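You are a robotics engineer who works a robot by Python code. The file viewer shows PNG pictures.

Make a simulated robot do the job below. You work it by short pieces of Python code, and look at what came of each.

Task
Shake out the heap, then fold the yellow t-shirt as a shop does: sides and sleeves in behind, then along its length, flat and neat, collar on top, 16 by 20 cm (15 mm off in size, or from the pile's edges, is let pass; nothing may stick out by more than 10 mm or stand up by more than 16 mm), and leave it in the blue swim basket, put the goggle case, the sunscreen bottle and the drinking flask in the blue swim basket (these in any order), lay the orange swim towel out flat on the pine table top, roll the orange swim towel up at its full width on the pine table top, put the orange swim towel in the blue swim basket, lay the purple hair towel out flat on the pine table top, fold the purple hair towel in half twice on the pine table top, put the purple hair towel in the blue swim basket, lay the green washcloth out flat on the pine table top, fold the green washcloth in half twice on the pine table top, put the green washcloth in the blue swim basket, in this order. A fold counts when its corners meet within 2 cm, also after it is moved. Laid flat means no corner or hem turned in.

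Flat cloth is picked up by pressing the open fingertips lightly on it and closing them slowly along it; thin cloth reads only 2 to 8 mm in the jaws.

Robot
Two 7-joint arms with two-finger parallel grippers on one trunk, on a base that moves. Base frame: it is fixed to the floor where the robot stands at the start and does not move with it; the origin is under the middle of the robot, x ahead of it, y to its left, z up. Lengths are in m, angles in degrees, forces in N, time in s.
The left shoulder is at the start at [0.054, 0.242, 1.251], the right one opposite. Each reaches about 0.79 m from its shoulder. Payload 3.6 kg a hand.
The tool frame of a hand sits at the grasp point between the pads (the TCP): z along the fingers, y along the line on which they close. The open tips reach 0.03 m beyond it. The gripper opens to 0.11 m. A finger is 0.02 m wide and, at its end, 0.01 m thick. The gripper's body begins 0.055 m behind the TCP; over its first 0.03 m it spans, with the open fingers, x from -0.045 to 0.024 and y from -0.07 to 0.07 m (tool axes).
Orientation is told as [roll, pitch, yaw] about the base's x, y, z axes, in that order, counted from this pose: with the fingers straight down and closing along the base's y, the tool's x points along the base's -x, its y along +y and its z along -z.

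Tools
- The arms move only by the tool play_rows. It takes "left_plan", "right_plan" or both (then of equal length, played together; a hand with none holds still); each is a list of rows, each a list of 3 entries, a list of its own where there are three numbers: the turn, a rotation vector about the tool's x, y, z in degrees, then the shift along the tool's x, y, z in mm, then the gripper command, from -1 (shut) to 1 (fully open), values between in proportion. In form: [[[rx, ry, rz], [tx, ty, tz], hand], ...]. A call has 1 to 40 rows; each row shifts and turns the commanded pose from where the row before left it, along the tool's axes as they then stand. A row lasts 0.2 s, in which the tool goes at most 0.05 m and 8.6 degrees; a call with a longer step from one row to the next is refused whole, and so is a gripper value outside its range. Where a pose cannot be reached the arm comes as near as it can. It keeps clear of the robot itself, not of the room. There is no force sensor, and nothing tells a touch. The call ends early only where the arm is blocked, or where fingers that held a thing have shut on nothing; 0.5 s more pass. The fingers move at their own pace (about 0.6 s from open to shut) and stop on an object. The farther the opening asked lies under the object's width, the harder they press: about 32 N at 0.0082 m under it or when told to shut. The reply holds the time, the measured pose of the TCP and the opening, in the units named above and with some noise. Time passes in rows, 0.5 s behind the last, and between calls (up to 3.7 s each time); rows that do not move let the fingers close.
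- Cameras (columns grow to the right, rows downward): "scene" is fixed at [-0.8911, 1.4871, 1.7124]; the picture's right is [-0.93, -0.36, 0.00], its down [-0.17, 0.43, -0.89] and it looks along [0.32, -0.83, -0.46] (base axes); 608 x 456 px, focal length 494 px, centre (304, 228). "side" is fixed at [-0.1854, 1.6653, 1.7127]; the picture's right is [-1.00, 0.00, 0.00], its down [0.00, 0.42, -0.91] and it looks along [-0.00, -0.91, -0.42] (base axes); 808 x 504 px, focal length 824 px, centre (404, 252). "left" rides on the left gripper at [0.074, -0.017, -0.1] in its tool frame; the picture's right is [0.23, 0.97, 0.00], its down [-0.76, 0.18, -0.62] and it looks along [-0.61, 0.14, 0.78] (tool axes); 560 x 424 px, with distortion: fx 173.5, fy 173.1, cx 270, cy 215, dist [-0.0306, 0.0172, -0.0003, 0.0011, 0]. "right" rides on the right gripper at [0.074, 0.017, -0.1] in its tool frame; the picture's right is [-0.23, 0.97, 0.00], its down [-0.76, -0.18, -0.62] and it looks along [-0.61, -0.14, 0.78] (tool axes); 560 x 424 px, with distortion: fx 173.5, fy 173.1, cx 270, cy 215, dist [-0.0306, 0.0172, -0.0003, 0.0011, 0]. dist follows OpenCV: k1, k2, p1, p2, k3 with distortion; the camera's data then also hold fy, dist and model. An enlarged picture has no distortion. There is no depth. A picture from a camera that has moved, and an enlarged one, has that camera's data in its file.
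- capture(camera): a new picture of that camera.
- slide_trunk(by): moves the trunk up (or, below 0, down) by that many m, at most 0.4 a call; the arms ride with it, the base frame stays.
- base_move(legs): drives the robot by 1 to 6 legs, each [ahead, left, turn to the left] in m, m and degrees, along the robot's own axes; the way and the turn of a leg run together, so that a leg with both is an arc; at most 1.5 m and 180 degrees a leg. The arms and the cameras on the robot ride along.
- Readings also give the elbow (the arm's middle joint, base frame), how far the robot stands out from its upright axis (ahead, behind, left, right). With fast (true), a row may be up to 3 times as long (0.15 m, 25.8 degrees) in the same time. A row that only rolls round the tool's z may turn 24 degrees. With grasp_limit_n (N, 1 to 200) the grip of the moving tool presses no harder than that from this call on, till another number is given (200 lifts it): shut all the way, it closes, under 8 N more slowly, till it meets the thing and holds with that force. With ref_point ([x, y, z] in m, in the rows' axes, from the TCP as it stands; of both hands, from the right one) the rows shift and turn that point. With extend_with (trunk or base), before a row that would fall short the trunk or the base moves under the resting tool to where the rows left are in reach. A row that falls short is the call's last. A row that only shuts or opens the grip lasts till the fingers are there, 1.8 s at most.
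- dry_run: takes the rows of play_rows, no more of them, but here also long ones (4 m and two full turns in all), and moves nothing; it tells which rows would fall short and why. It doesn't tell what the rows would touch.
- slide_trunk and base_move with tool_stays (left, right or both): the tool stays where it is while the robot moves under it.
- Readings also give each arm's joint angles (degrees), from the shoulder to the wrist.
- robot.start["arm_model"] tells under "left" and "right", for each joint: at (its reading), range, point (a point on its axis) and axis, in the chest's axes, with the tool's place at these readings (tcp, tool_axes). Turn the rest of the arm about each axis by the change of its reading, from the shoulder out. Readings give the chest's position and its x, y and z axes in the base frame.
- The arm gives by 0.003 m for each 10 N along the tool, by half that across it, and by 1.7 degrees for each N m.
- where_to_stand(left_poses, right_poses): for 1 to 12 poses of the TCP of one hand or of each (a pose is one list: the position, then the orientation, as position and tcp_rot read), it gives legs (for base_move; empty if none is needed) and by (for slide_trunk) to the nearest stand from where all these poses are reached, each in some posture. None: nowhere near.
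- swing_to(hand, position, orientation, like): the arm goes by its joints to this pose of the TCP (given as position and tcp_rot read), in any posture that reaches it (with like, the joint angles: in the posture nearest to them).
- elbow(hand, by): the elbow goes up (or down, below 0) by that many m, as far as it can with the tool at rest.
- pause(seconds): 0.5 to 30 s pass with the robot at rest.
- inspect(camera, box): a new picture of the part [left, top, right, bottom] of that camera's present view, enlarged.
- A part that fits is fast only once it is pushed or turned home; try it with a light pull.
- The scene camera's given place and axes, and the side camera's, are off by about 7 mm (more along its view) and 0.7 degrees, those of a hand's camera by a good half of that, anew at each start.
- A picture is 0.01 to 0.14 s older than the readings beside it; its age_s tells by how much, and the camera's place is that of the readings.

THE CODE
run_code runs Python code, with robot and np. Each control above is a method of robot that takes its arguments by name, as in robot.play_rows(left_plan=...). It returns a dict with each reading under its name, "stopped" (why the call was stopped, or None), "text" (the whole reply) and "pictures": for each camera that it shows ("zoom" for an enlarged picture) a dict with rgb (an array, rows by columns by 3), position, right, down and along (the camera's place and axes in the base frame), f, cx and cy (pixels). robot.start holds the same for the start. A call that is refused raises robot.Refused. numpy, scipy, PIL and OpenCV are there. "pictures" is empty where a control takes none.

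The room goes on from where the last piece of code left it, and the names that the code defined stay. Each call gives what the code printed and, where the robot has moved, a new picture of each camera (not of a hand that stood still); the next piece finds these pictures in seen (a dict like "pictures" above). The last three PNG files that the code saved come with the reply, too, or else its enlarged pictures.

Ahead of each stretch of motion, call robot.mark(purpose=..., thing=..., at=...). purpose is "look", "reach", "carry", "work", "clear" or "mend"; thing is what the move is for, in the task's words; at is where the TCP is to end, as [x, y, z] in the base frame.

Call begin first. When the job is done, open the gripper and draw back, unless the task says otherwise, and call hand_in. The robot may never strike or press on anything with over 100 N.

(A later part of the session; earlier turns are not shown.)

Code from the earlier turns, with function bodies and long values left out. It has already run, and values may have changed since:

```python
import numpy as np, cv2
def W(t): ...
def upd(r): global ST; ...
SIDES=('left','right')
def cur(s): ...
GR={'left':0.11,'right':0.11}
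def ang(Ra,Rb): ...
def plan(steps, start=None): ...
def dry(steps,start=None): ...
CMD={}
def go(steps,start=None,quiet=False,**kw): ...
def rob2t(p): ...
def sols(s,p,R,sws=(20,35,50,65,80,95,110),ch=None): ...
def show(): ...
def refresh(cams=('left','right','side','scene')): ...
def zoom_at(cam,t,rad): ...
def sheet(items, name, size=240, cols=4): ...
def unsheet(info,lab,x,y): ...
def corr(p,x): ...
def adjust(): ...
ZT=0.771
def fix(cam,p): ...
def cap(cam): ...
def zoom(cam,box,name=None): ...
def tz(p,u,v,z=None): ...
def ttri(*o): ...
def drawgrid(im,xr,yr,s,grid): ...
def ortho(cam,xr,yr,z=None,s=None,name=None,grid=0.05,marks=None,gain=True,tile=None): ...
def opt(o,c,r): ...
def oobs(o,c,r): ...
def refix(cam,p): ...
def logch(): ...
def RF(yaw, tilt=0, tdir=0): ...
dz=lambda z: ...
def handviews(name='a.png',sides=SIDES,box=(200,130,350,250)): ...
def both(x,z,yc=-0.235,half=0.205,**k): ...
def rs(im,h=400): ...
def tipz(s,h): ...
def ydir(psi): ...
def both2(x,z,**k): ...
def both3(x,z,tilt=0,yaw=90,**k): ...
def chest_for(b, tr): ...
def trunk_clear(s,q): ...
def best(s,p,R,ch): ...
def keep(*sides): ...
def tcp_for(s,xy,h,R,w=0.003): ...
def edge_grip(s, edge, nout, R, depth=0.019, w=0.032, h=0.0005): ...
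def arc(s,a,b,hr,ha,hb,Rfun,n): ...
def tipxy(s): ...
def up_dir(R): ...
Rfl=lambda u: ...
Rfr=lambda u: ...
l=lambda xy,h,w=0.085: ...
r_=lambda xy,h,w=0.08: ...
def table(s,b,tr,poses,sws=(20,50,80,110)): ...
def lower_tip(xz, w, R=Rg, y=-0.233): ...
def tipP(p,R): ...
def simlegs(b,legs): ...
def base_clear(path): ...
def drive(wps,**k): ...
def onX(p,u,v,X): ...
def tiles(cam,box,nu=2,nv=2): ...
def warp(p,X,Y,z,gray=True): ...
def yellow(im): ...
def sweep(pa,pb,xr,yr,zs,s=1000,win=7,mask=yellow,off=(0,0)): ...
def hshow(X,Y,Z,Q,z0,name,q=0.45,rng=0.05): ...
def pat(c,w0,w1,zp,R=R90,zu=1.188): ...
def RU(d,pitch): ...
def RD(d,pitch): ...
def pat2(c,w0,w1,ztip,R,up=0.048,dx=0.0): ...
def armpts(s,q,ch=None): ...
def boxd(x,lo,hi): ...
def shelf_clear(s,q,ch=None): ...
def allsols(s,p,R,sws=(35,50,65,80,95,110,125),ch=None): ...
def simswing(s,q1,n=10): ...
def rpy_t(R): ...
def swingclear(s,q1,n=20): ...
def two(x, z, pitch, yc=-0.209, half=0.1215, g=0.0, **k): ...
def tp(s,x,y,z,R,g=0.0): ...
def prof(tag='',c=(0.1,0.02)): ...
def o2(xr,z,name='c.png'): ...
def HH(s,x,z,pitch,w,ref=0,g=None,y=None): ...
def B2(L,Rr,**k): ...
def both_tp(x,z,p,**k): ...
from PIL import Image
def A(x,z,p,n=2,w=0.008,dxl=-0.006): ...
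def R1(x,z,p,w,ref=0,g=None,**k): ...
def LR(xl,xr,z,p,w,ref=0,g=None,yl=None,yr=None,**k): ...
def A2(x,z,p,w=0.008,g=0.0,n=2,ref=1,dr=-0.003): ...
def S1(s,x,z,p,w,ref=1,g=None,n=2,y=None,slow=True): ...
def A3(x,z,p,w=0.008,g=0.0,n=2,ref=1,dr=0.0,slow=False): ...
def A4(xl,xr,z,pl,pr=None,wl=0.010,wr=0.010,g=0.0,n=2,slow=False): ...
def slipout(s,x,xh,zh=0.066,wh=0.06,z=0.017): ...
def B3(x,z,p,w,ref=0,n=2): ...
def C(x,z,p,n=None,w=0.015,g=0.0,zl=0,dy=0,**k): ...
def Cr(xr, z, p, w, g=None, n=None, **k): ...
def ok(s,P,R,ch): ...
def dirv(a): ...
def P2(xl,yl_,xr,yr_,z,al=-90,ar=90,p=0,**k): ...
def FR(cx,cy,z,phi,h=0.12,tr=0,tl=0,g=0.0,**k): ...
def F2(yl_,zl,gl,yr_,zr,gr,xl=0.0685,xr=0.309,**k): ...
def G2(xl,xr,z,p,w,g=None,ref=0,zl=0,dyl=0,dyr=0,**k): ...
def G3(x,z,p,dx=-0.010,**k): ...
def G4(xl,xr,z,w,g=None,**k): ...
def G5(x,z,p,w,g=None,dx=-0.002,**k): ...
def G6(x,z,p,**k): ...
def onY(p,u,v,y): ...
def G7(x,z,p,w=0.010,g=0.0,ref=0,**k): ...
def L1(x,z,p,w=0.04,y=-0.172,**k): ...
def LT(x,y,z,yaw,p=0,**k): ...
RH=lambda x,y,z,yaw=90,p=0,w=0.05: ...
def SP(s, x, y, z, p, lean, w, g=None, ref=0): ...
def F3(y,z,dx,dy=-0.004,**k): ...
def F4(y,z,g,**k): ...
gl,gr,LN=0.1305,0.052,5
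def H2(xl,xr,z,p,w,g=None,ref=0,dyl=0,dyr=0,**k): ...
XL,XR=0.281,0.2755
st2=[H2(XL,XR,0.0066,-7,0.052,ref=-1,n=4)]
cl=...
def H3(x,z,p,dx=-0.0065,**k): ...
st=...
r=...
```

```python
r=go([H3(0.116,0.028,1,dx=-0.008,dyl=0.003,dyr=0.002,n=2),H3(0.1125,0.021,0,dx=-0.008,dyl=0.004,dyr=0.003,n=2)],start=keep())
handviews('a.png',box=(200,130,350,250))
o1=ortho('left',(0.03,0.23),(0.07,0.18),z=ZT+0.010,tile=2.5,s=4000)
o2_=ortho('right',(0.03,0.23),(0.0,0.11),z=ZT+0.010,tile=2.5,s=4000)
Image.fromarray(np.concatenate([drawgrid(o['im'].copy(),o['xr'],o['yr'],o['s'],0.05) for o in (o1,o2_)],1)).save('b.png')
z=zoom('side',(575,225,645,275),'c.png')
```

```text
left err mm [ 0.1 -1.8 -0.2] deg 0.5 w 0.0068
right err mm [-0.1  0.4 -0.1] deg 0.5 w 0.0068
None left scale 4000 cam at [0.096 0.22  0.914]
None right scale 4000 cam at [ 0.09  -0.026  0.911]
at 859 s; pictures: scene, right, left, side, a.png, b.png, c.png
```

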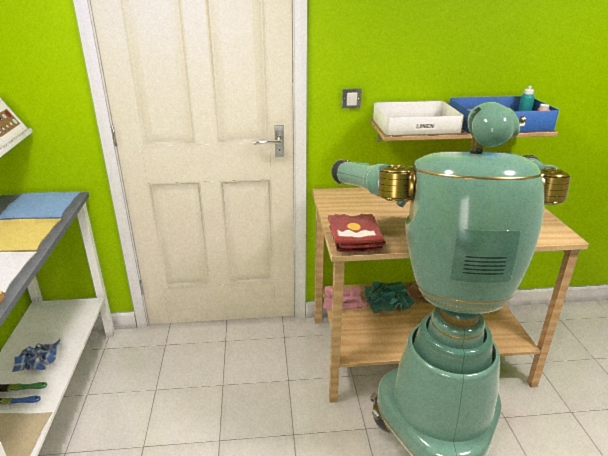

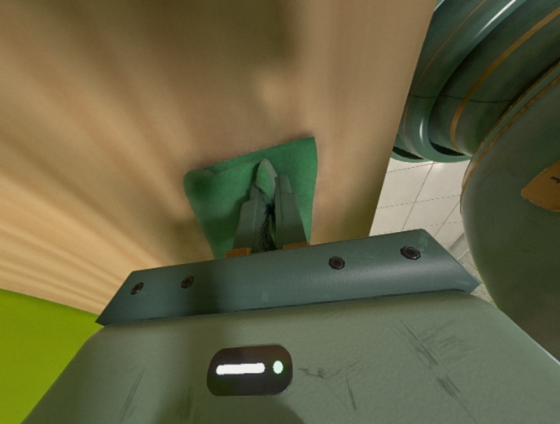

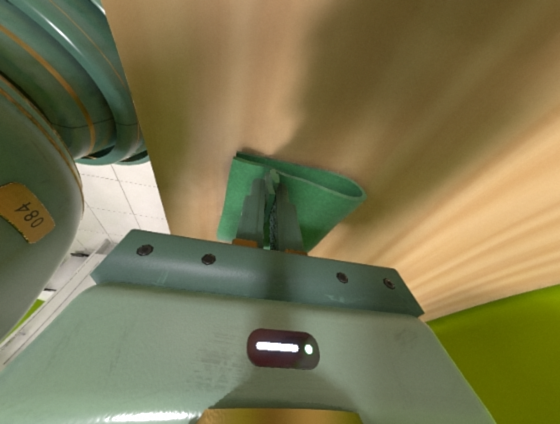

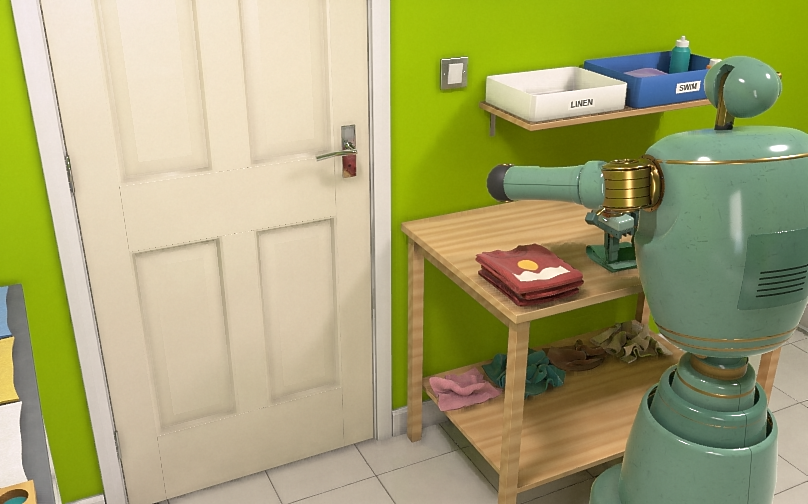

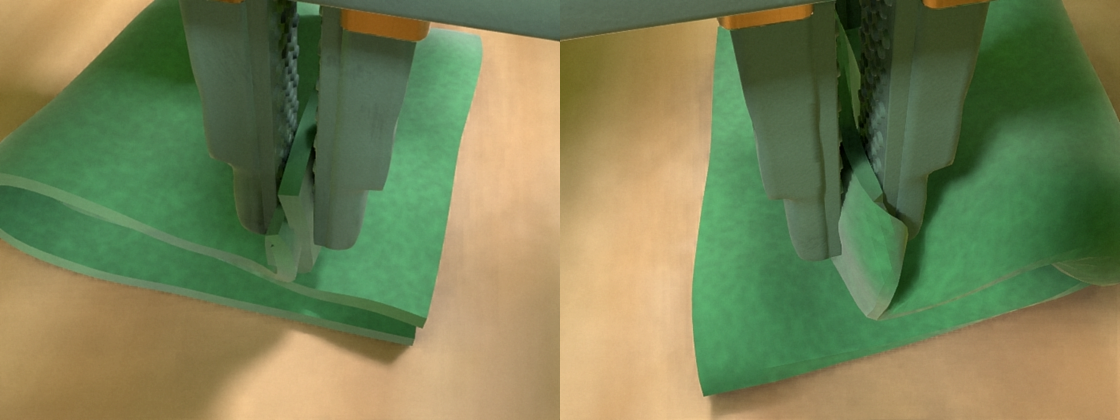

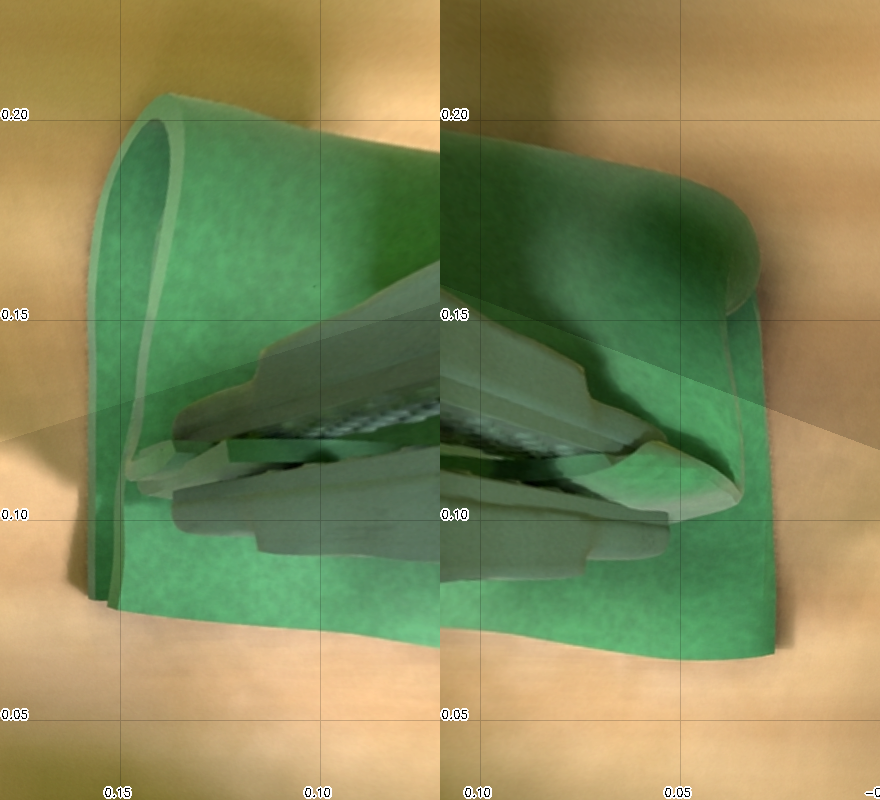

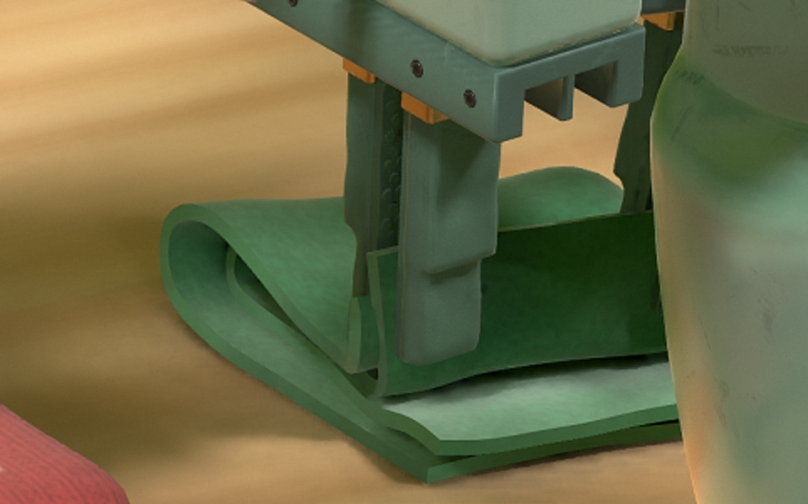

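```python
def H4(z,w,g=None,**k): return H2(0.116,0.108,z,0,w,g=g,ref=1,dyl=0.003,dyr=0.003,**k)
GR['left']=0.0068;GR['right']=0.0068
robot.mark(purpose='clear',thing='green washcloth',at=list(W([0.088,gl,ZT+0.08])))
r=go([H4(0.0205,0.058,n=8,slow=True),H4(0.0205,0.058,n=1),H4(0.03,0.058,n=2),H4(0.052,0.058,n=2)],start=keep())
handviews('a.png',box=(170,110,380,270))
o1=ortho('left',(0.03,0.23),(0.07,0.18),z=ZT+0.014,tile=2.5,s=4000)
o2_=ortho('right',(0.03,0.23),(0.0,0.11),z=ZT+0.014,tile=2.5,s=4000)
Image.fromarray(np.concatenate([drawgrid(o['im'].copy(),o['xr'],o['yr'],o['s'],0.05) for o in (o1,o2_)],1)).save('b.png')
ZS=zoom('side',(575,225,645,275),'c.png')
```

```text
left err mm [ 0.1 -0.2 -1.7] deg 0.3 w 0.058
right err mm [-1.  -0.2 -1.9] deg 0.1 w 0.058
None left scale 4000 cam at [0.071 0.221 0.944]
None right scale 4000 cam at [ 0.064 -0.026  0.941]
at 862 s; pictures: scene, right, left, side, a.png, b.png, c.png
```

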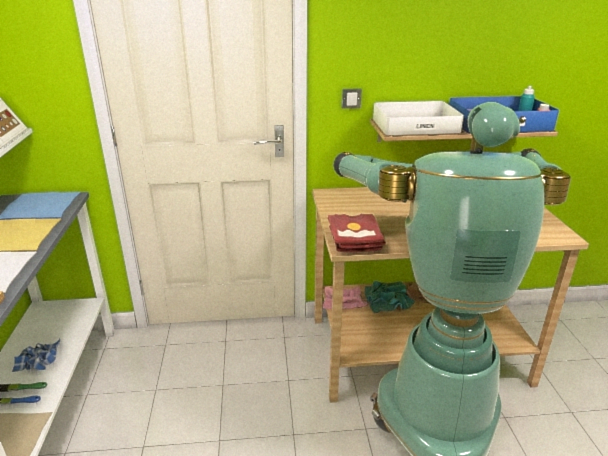

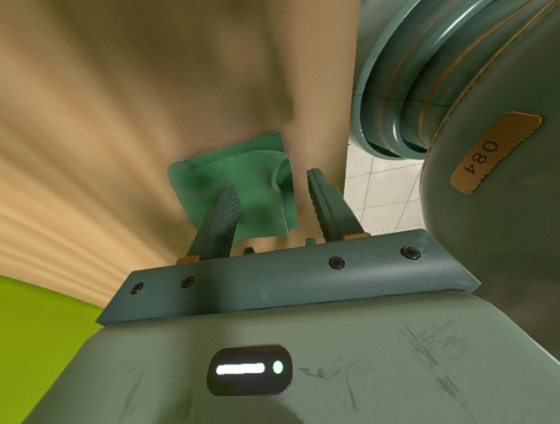

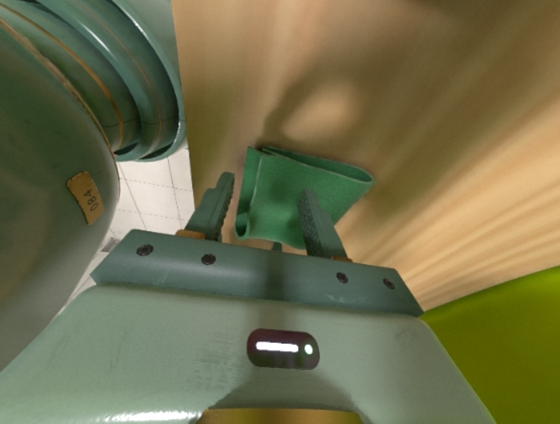

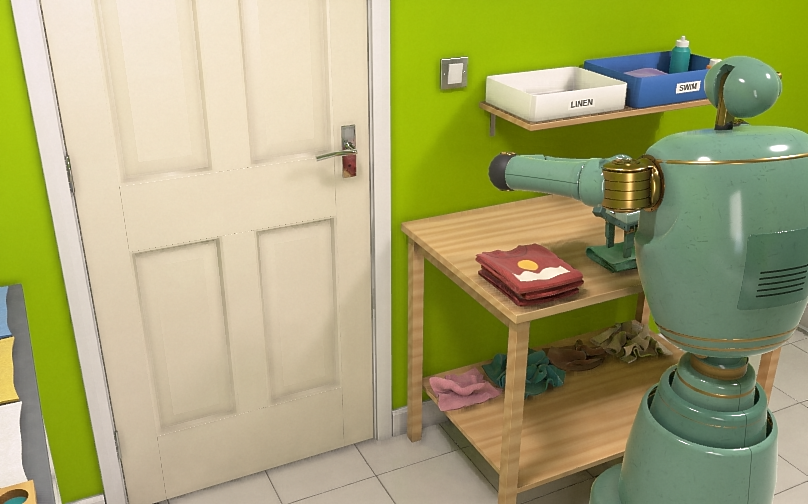

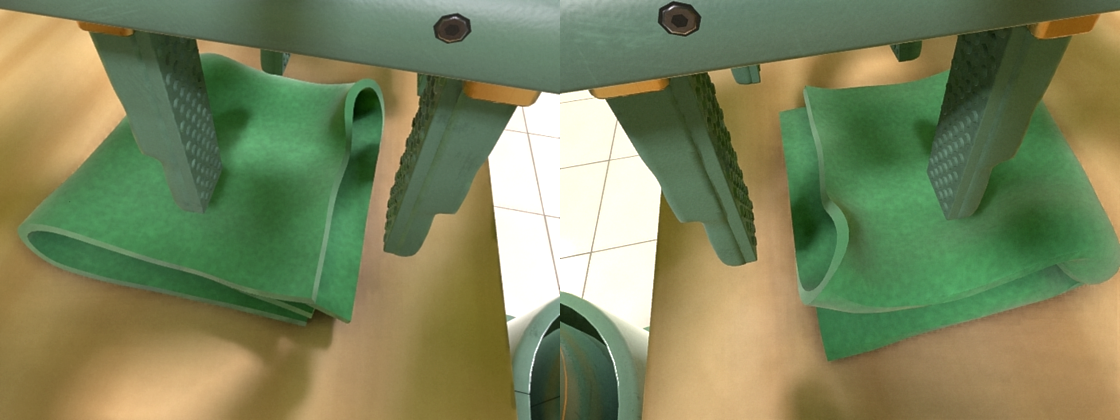

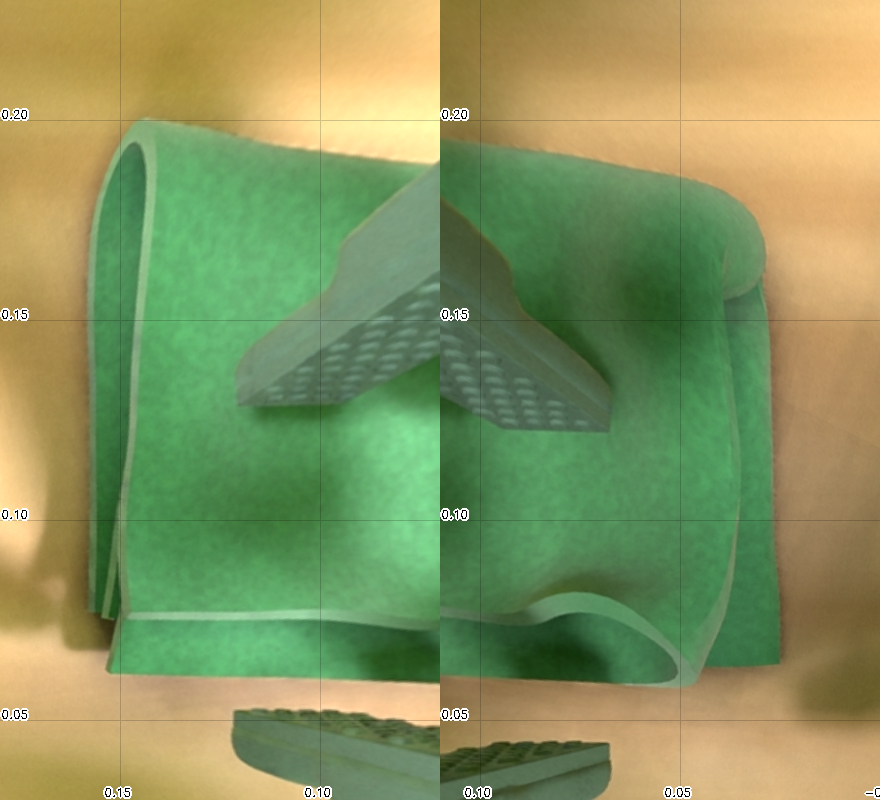

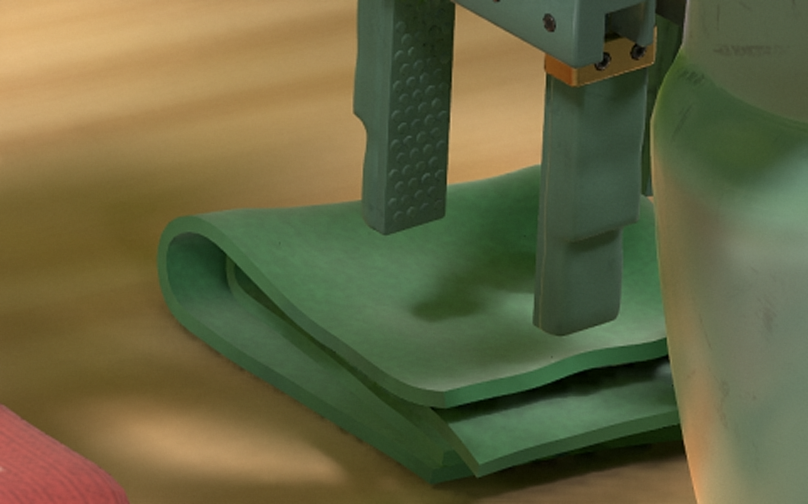

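```python
robot.mark(purpose='reach',thing='green washcloth',at=list(W([0.10,0.137,ZT+0.045])))
r=drive([[-0.475,0.092,0]],tool_stays='both')
r=upd(robot.slide_trunk(by=0.095,tool_stays='both'));show()
for s in SIDES: CMD[s]=cur(s)
o1=ortho('left',(-0.02,0.21),(0.07,0.18),z=ZT+0.014,tile=2.5,s=3500)
o2_=ortho('right',(-0.02,0.21),(0.0,0.11),z=ZT+0.014,tile=2.5,s=3500)
Image.fromarray(np.concatenate([drawgrid(o['im'].copy(),o['xr'],o['yr'],o['s'],0.05) for o in (o1,o2_)],1)).save('b.png')
ZS=zoom('side',(580,222,680,285),'c.png')
```

```text
clearance 0.035
t 867.1 base [-0.4706  0.0919 -0.05  ] chest [-0.3847  0.093   1.1051] pitch 13.3 [-0.218, 0.545]
left [0.0922 0.1375 0.8562] z [ 0.   -0.09 -1.  ] y [1. 0. 0.] w 0.058 q [  93.   17.  -85.   81.  115. -104.    6.] elb [-0.06  0.4   1.05]
right [0.0836 0.0547 0.8501] z [-0.    0.08 -1.  ] y [-1. -0.  0.] w 0.058 q [ 96.  17. -91.  82. 116. -98.   5.] elb [-0.06 -0.21  1.06]
t 869.2 base [-0.4706  0.0919 -0.05  ] chest [-0.4181  0.0931  1.2   ] pitch 7.9 [-0.313, 0.45]
left [0.0923 0.1372 0.8554] z [ 0.   -0.09 -1.  ] y [1. 0. 0.] w 0.058 q [ 78.  10. -86.  62. 103. -93. -10.] elb [-0.1   0.36  1.1 ]
right [0.0843 0.0547 0.8493] z [-0.    0.08 -1.  ] y [-1. -0.  0.] w 0.058 q [ 81.  10. -92.  63. 106. -88. -10.] elb [-0.1  -0.17  1.11]
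None left scale 3500 cam at [0.075 0.222 0.944]
None right scale 3500 cam at [ 0.07  -0.023  0.941]
at 869 s; pictures: scene, right, left, side, b.png, c.png
```

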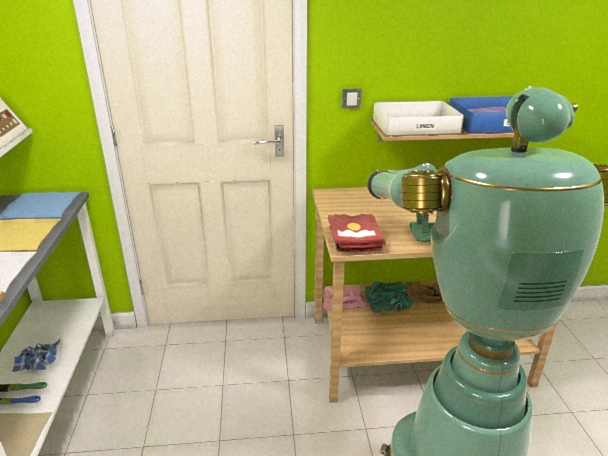

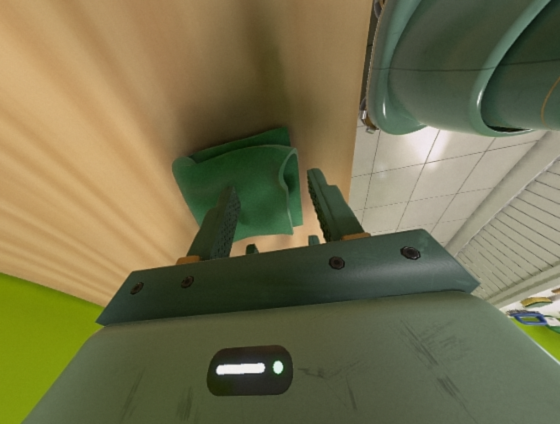

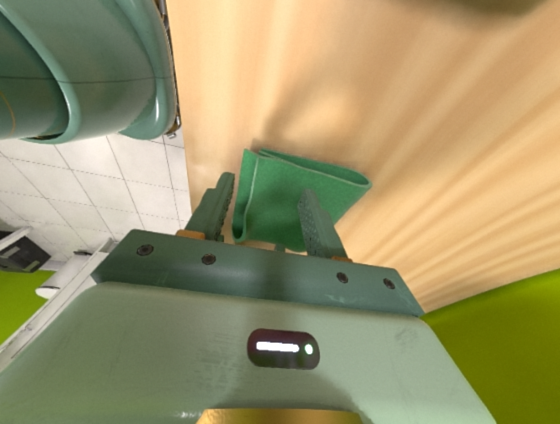

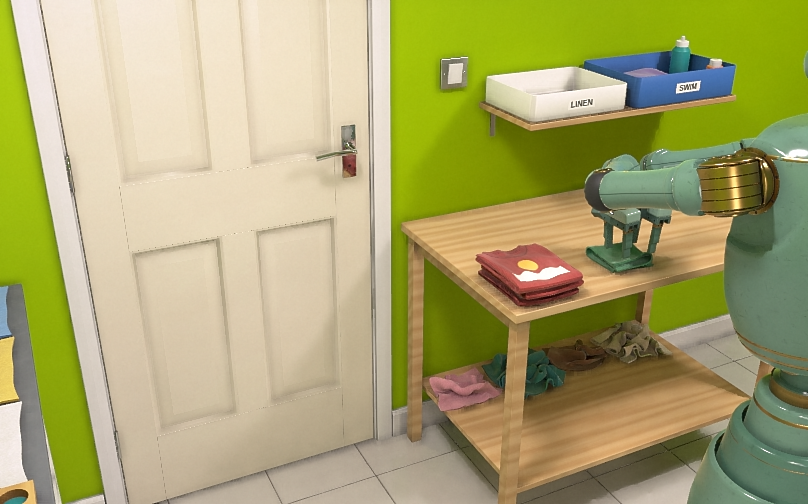

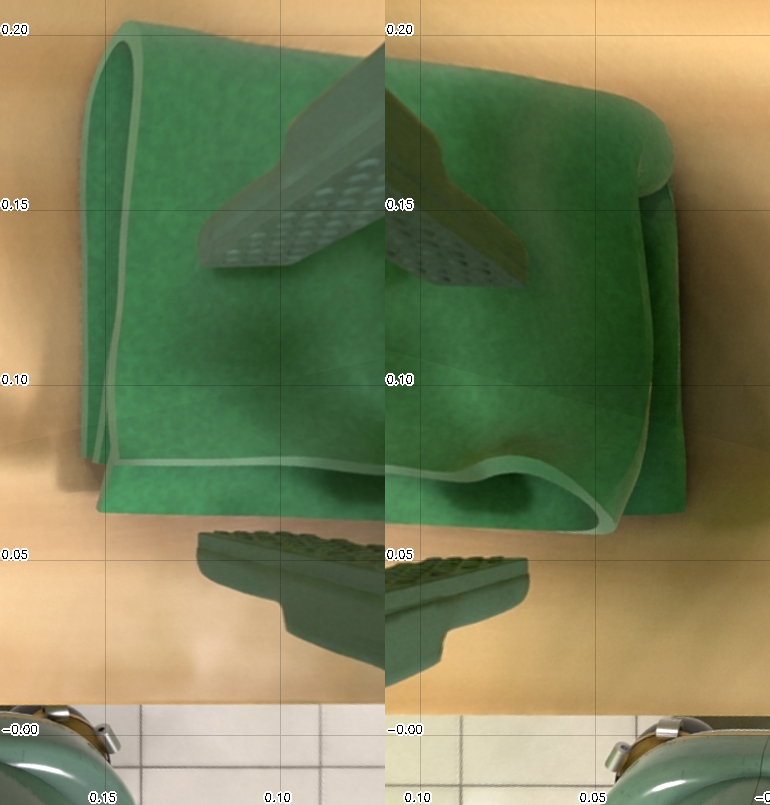

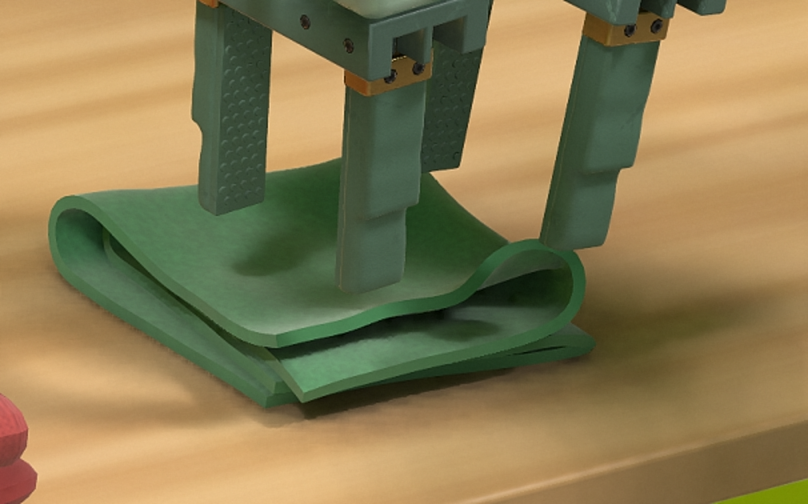

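```python
gl,gr=0.138,0.059
robot.mark(purpose='work',thing='green washcloth',at=list(W([-0.002,gl,ZT+0.043])))
st=[H2(0.1015,0.088,0.050,0,0.015,n=2),H2(0.1015,0.088,0.028,0,0.015,n=3),H2(0.1015,0.088,0.0122,0,0.015,n=4),H2(0.1015,0.088,0.0122,0,0.015,n=2),H2(0.091,0.079,0.0122,0,0.015,n=2),H2(0.008,0.005,0.0122,0,0.015,n=7),H2(-0.002,-0.004,0.0122,0,0.015,n=2)]
def H5(x,z,p,w,g=None,dx=-0.003,**k): return H2(x,x+dx,z,p,w,g=g,ref=-1,**k)
st2=[H2(-0.002,-0.004,0.042,0,0.016,n=3),H5(-0.055,0.045,12,0.07,n=3),H5(-0.068,0.002,35,0.085,n=4),H5(-0.05,-0.021,58,0.085,n=3),H5(-0.002,-0.019,64,0.085,n=3)]
r=dry(st+st2)
if 'every row' in r['text']:
    r=go(st)
    handviews('a.png',box=(170,110,380,270))
    z=zoom('side',(600,235,700,298),'b.png')
```

```text
dry(38 rows): every row is in reach
left err mm [-0.5  0.3  1.3] deg 0.2 w 0.0148
right err mm [-0.6 -0.   2. ] deg 0.5 w 0.0148
at 874 s; pictures: scene, right, left, side, a.png, b.png
```

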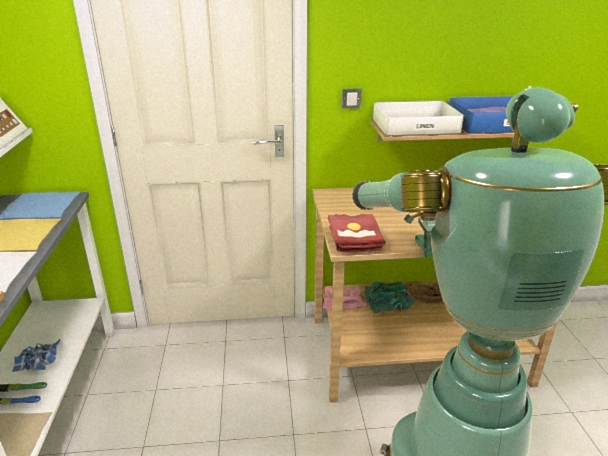

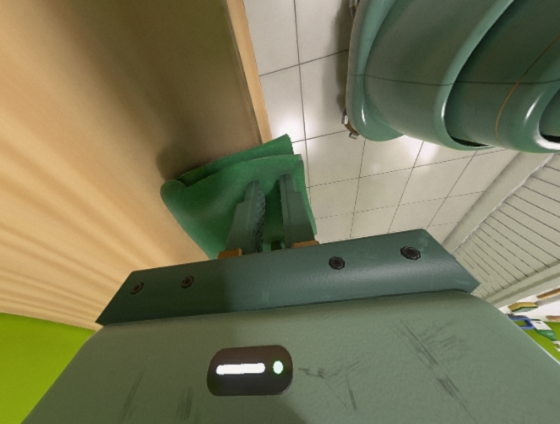

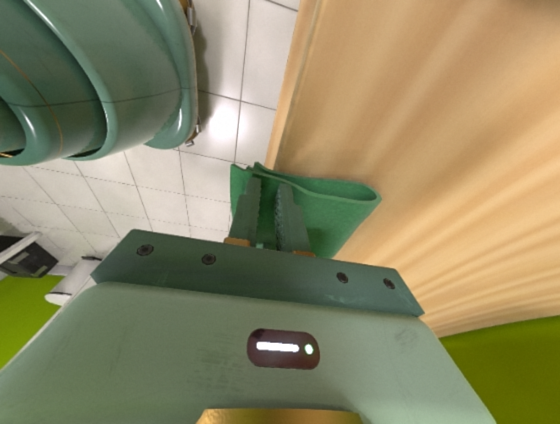

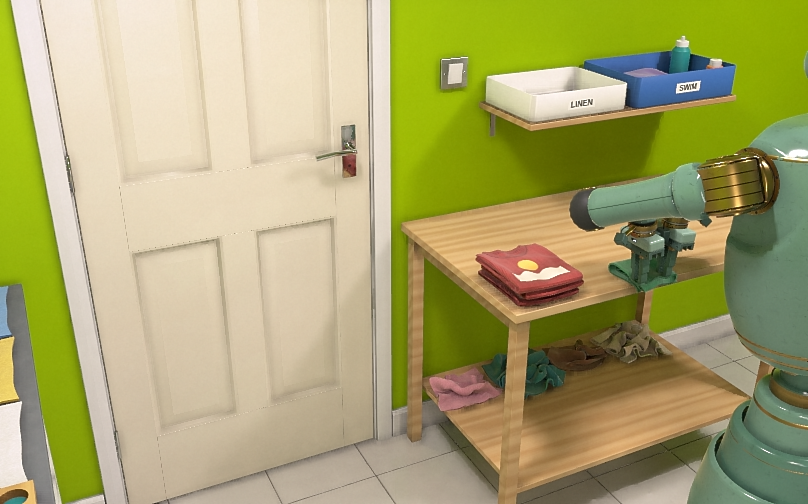

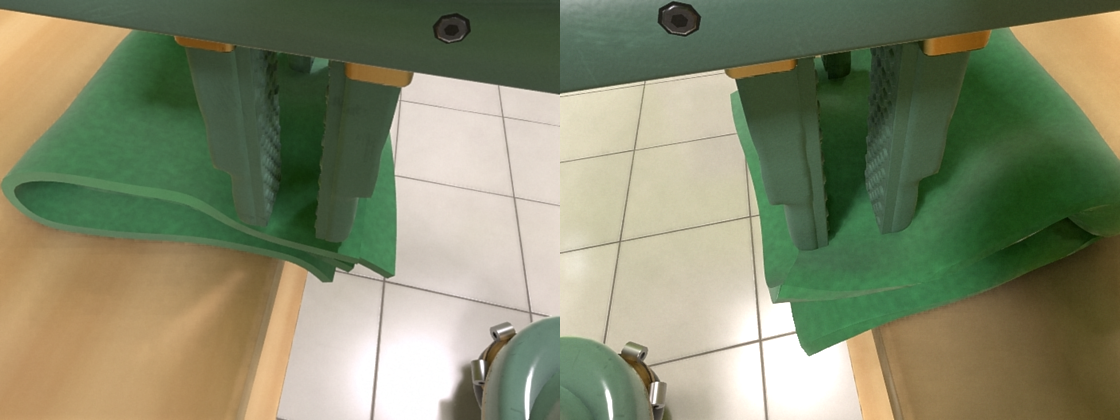

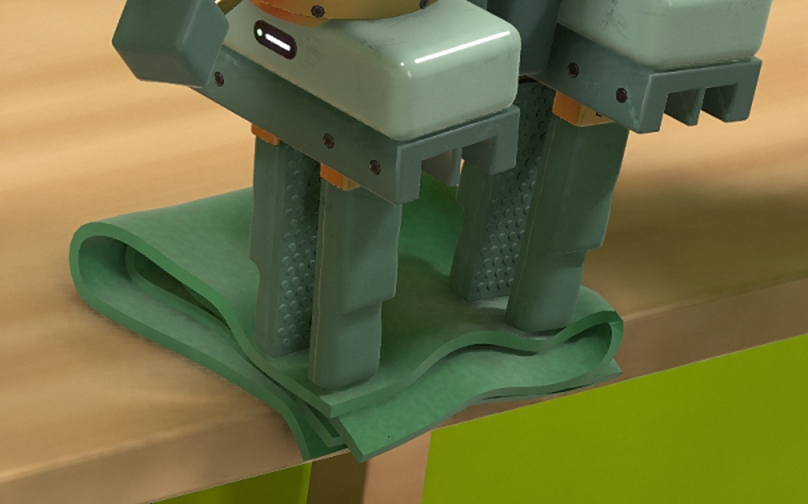

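```python
robot.mark(purpose='reach',thing='green washcloth',at=list(W([-0.01,gl,ZT+0.025])))
st2=[H2(-0.002,-0.004,0.045,0,0.016,n=3),H5(-0.058,0.048,12,0.07,n=3),H5(-0.072,0.0,36,0.088,n=4),H5(-0.052,-0.028,60,0.088,n=3)]
r=go(st2,start=keep())
handviews('a.png',box=(170,110,380,270))
z=zoom('side',(600,235,700,298),'b.png')
```

```text
left err mm [-1.2  0.   1.9] deg 0.2 w 0.0878
right err mm [-0.7  0.5  1.3] deg 0.2 w 0.0882
at 877 s; pictures: scene, right, left, side, a.png, b.png
```

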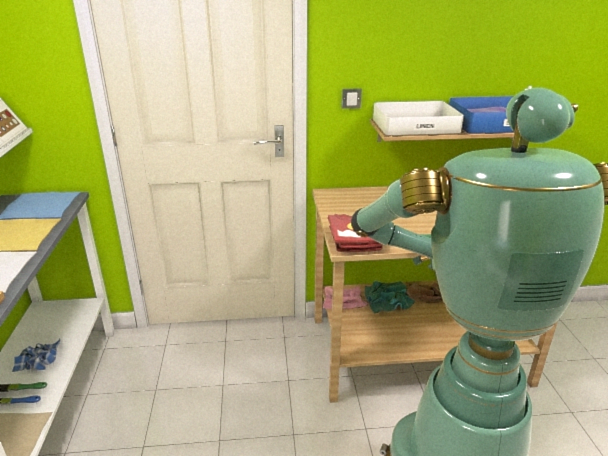

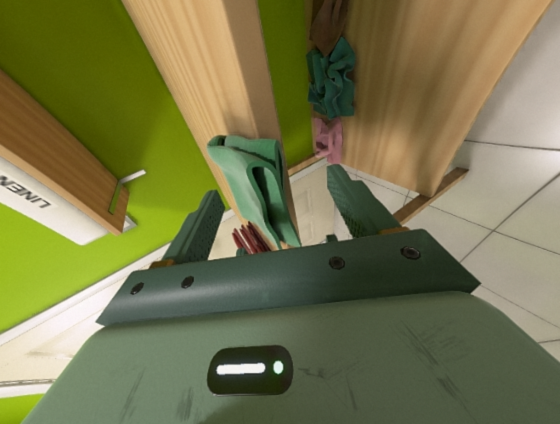

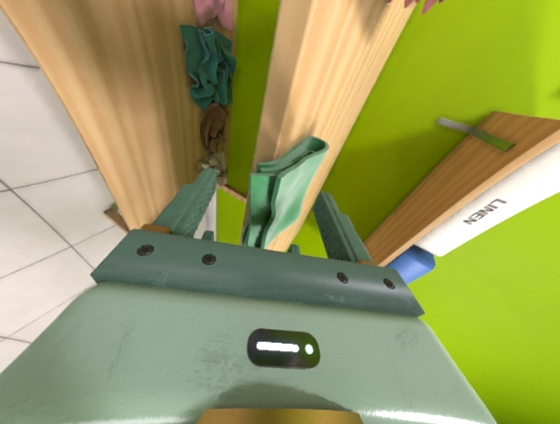

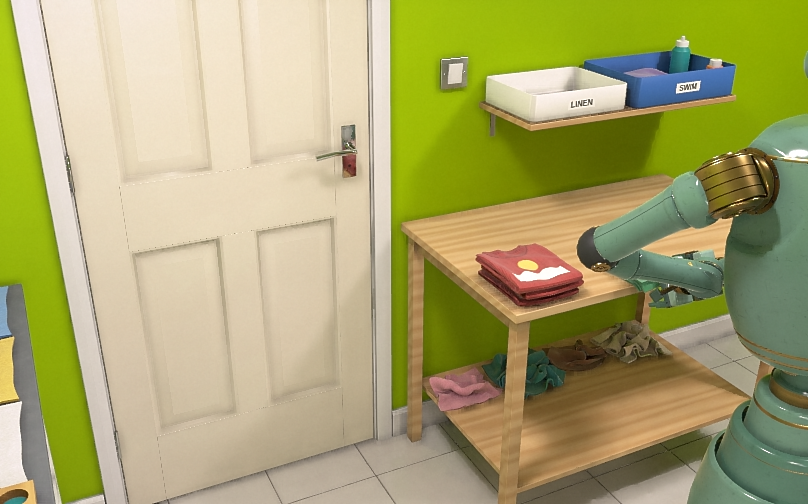

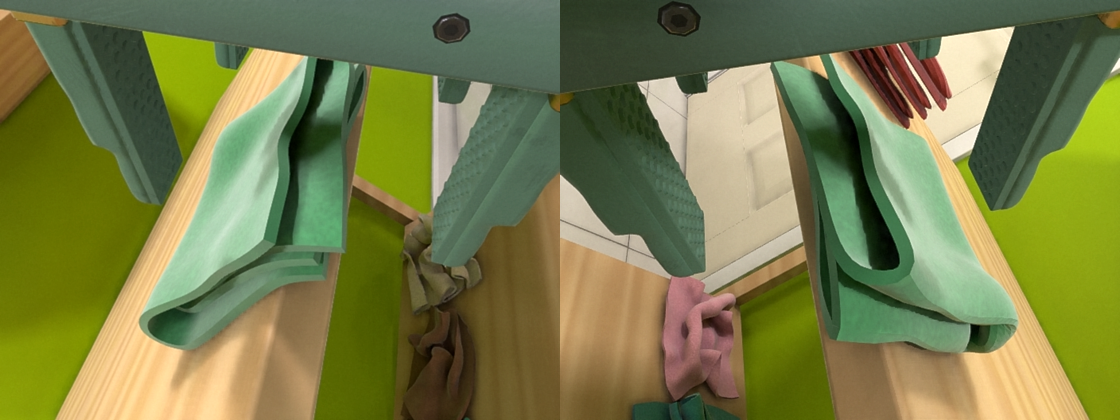

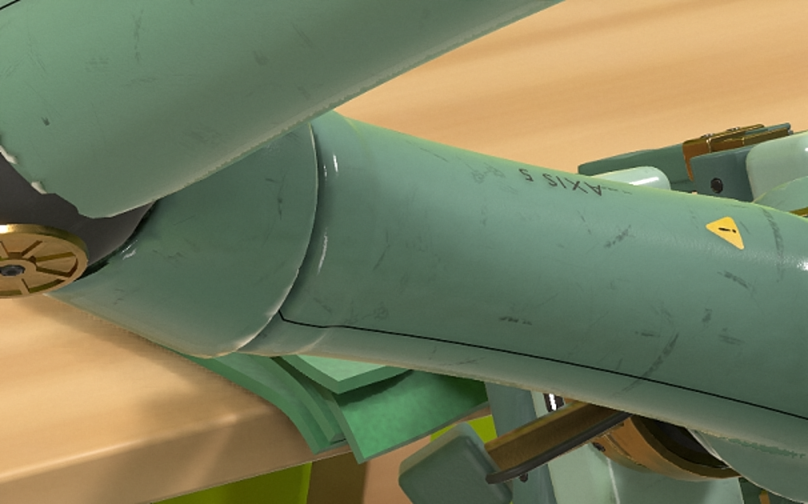

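```python
st=[H5(-0.001,-0.028,65,0.080,n=4,slow=True),H5(-0.003,-0.009,65,0.056,n=3,slow=True),H5(-0.003,0.003,62,0.032,n=3,slow=True),H5(-0.002,0.006,56,0.020,n=3,slow=True),H5(0.001,0.008,55,0.014,g=0.0,n=3,slow=True)]
r=dry(st,start=keep())
if 'every row' in r['text']:
    r=go(st,start=keep())
    handviews('a.png',box=(200,130,350,250))
    handviews('b.png',box=(245,155,305,205))
```

```text
dry(16 rows): every row is in reach
left err mm [-0.9  0.   1.9] deg 0.3 w 0.0094
right err mm [-1.3  0.6  1.7] deg 0.5 w 0.0101
at 881 s; pictures: scene, right, left, side, a.png, b.png
```

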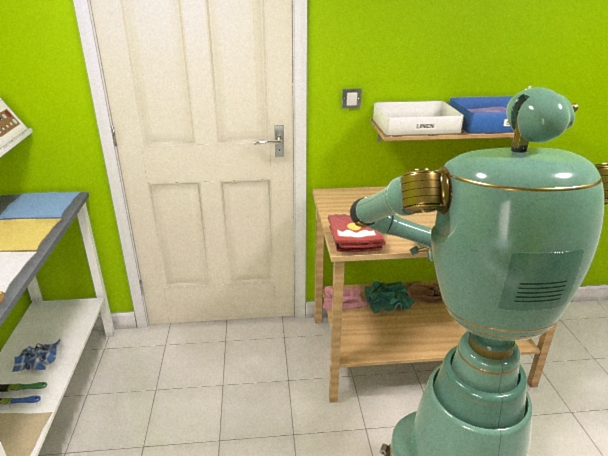

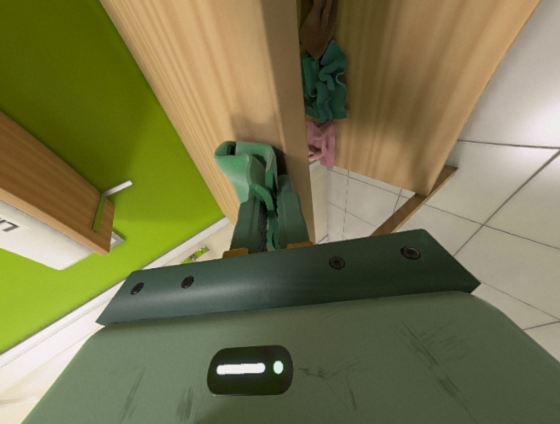

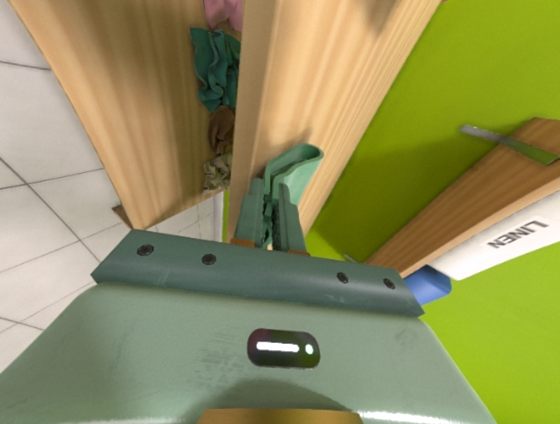

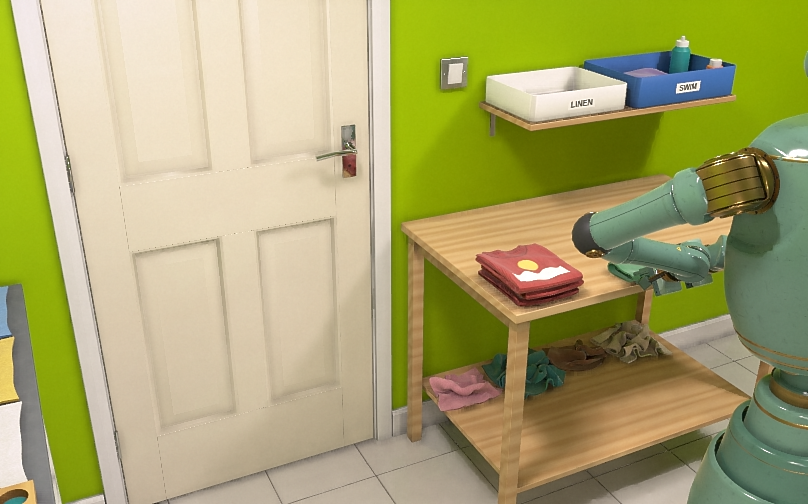

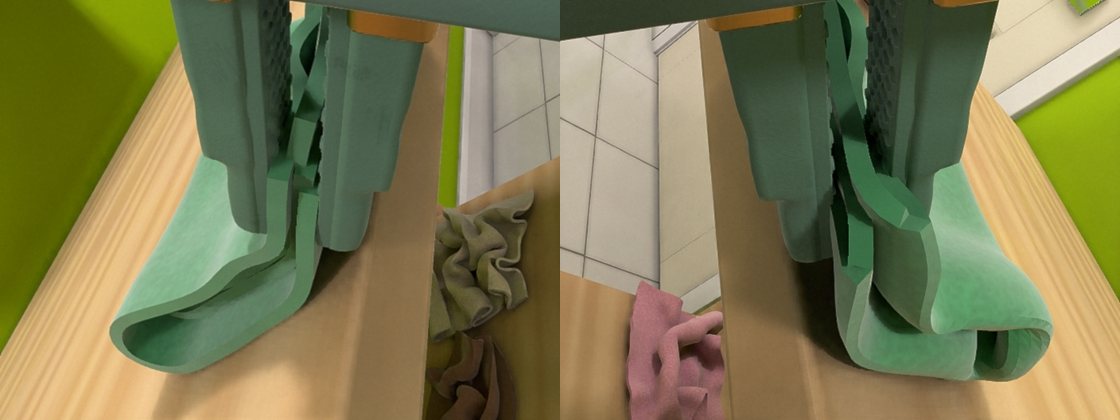

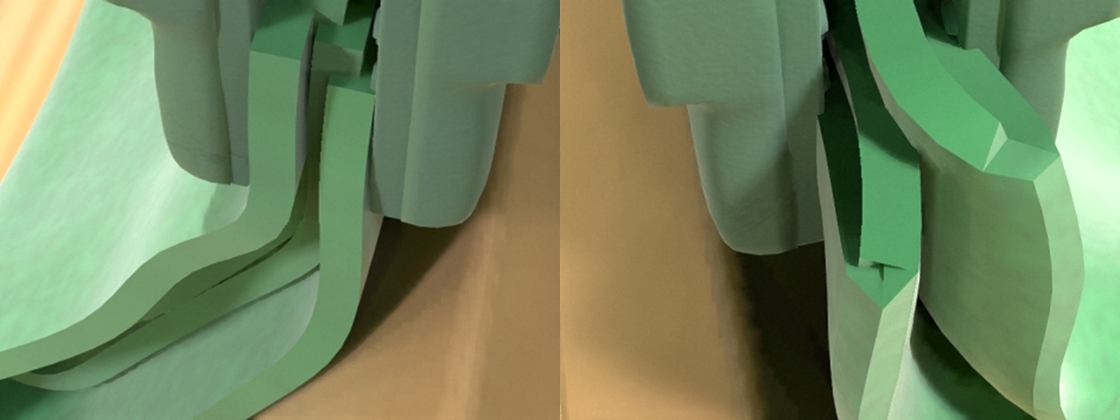

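```python
robot.mark(purpose='carry',thing='green washcloth',at=list(W([0.48,-0.174,1.195])))
def H6(x,z,p,w=0.010,g=0.0,ref=0,**k): return H2(x,x-0.003,z-ZT,p,w,g=g,ref=ref,**k)
st=[H6(0.010,ZT+0.04,57,n=3),H6(0.035,ZT+0.10,58,n=3),H6(0.07,ZT+0.16,58,n=3)]
r=dry(st,start=keep())
if 'every row' in r['text']:
    r=go(st,start=keep())
    z=zoom('side',(560,150,720,270),'b.png')
    handviews('a.png',box=(170,100,380,260))
```

```text
dry(9 rows): every row is in reach
left err mm [-0.9  0.4  1.4] deg 0.2 w 0.0094
right err mm [-1.   0.7  1.6] deg 0.4 w 0.0097
at 884 s; pictures: scene, right, left, side, b.png, a.png
```

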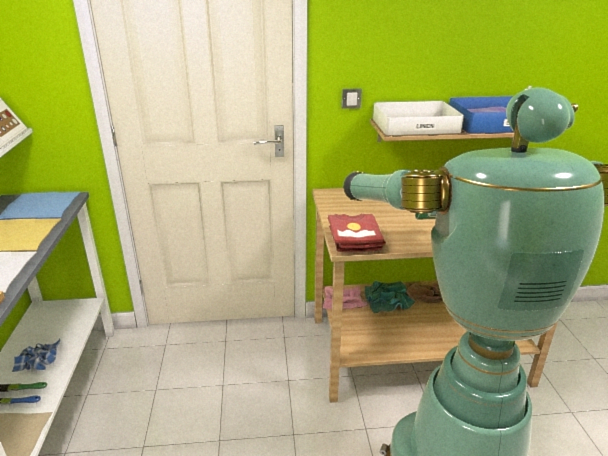

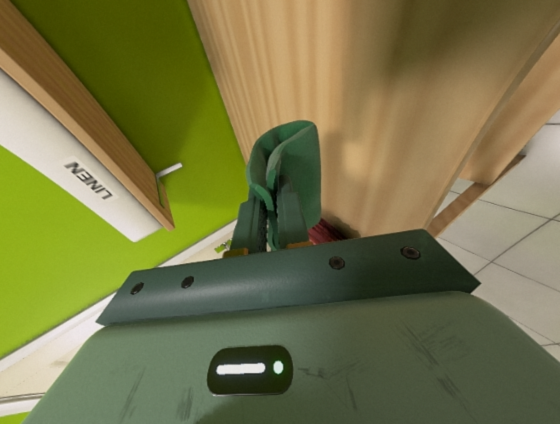

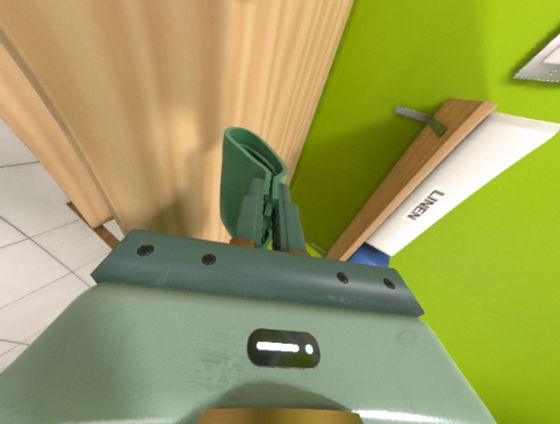

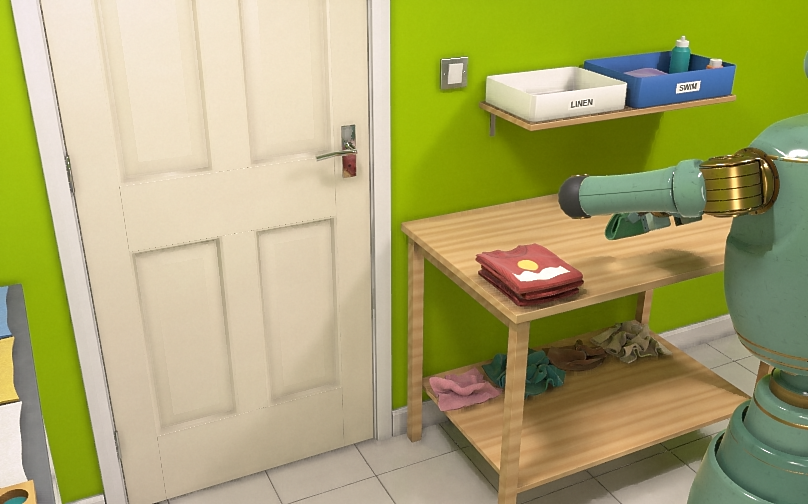

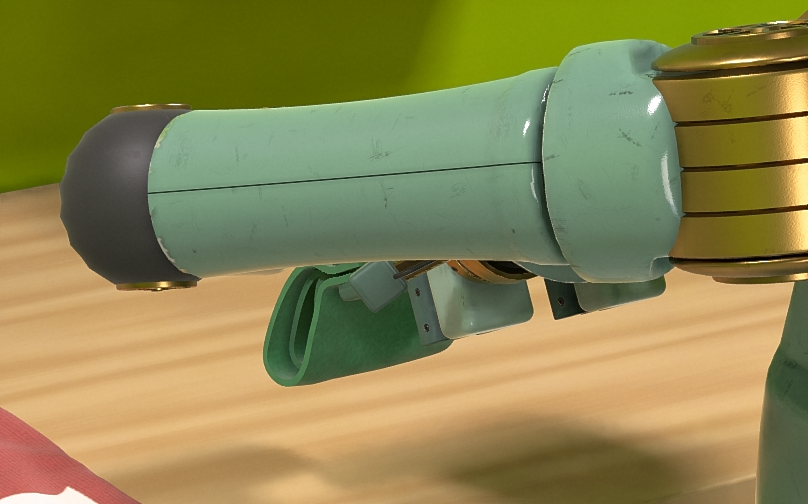

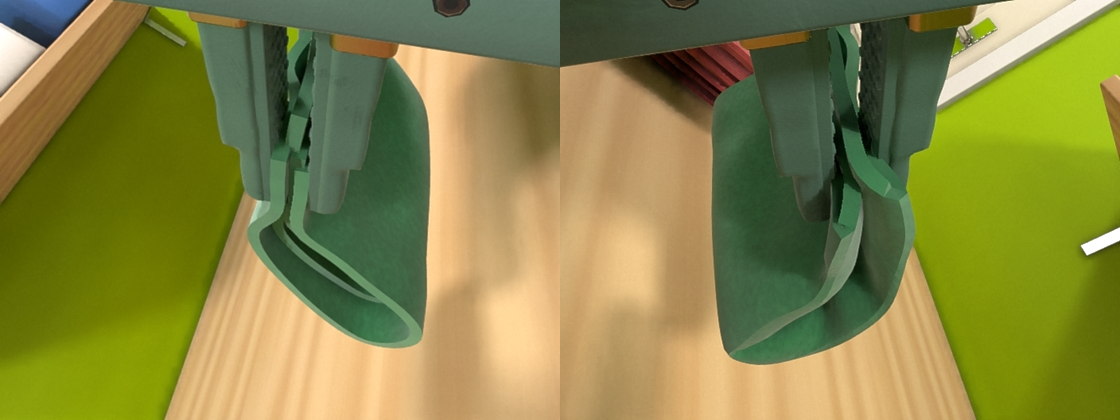

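```python
for uv in ((263,355),(287,386),(308,350)): print(uv,(onY(z,*uv,0.152)-[0.07,0,ZT+0.16]).round(3))
r=upd(robot.slide_trunk(by=0.10))
for s in SIDES: CMD[s]=cur(s)
st=[H6(0.085,1.18,56,n=5),H6(0.09,1.31,56,n=5)]
r=dry(st)
if 'every row' in r['text']:
    r=go(st)
    r=drive([[-0.247,-0.211,0]])
    for s in SIDES: CMD[s]=cur(s)
    gl,gr=-0.174,-0.253
    st1=[H6(0.43,1.305,58,n=4),H6(0.52,1.29,60,n=3),H6(0.548,1.262,62,n=2)]
    st2=[H6(0.552,1.243,62,n=2),H6(0.53,1.222,55,n=3),H6(0.508,1.197,47,n=3),H6(0.497,1.174,40,n=3),H6(0.475,1.18,31,n=3),H6(0.44,1.20,30,n=3)]
    r=dry(st1+st2)
```

```text
(263, 355) [ 0.05   0.152 -0.068]
(287, 386) [ 0.025  0.152 -0.079]
(308, 350) [ 0.01   0.152 -0.049]
dry(10 rows): every row is in reach
left err mm [ 0.3 -0.8  1. ] deg 0.2 w 0.0094
right err mm [ 0.5 -0.1  1.5] deg 0.3 w 0.0097
clearance 0.022
t 891.6 base [-0.2494 -0.2097 -0.05  ] chest [-0.2256 -0.2116  1.2999] pitch 3.8 [-0.414, 0.35]
left [ 0.2835 -0.1624  1.3316] z [ 0.83 -0.08 -0.56] y [0.56 0.   0.83] w 0.0094 q [  71.    1.  -35.  108.   74. -150.   12.] elb [0.09 0.02 1.2 ]
right [ 0.2814 -0.2462  1.3258] z [ 0.82  0.09 -0.56] y [-0.56  0.   -0.83] w 0.0097 q [  73.    2.  -40.  107.   75. -147.   15.] elb [ 0.09 -0.45  1.21]
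dry(26 rows): every row is in reach
at 892 s; pictures: scene, right, left, side
```

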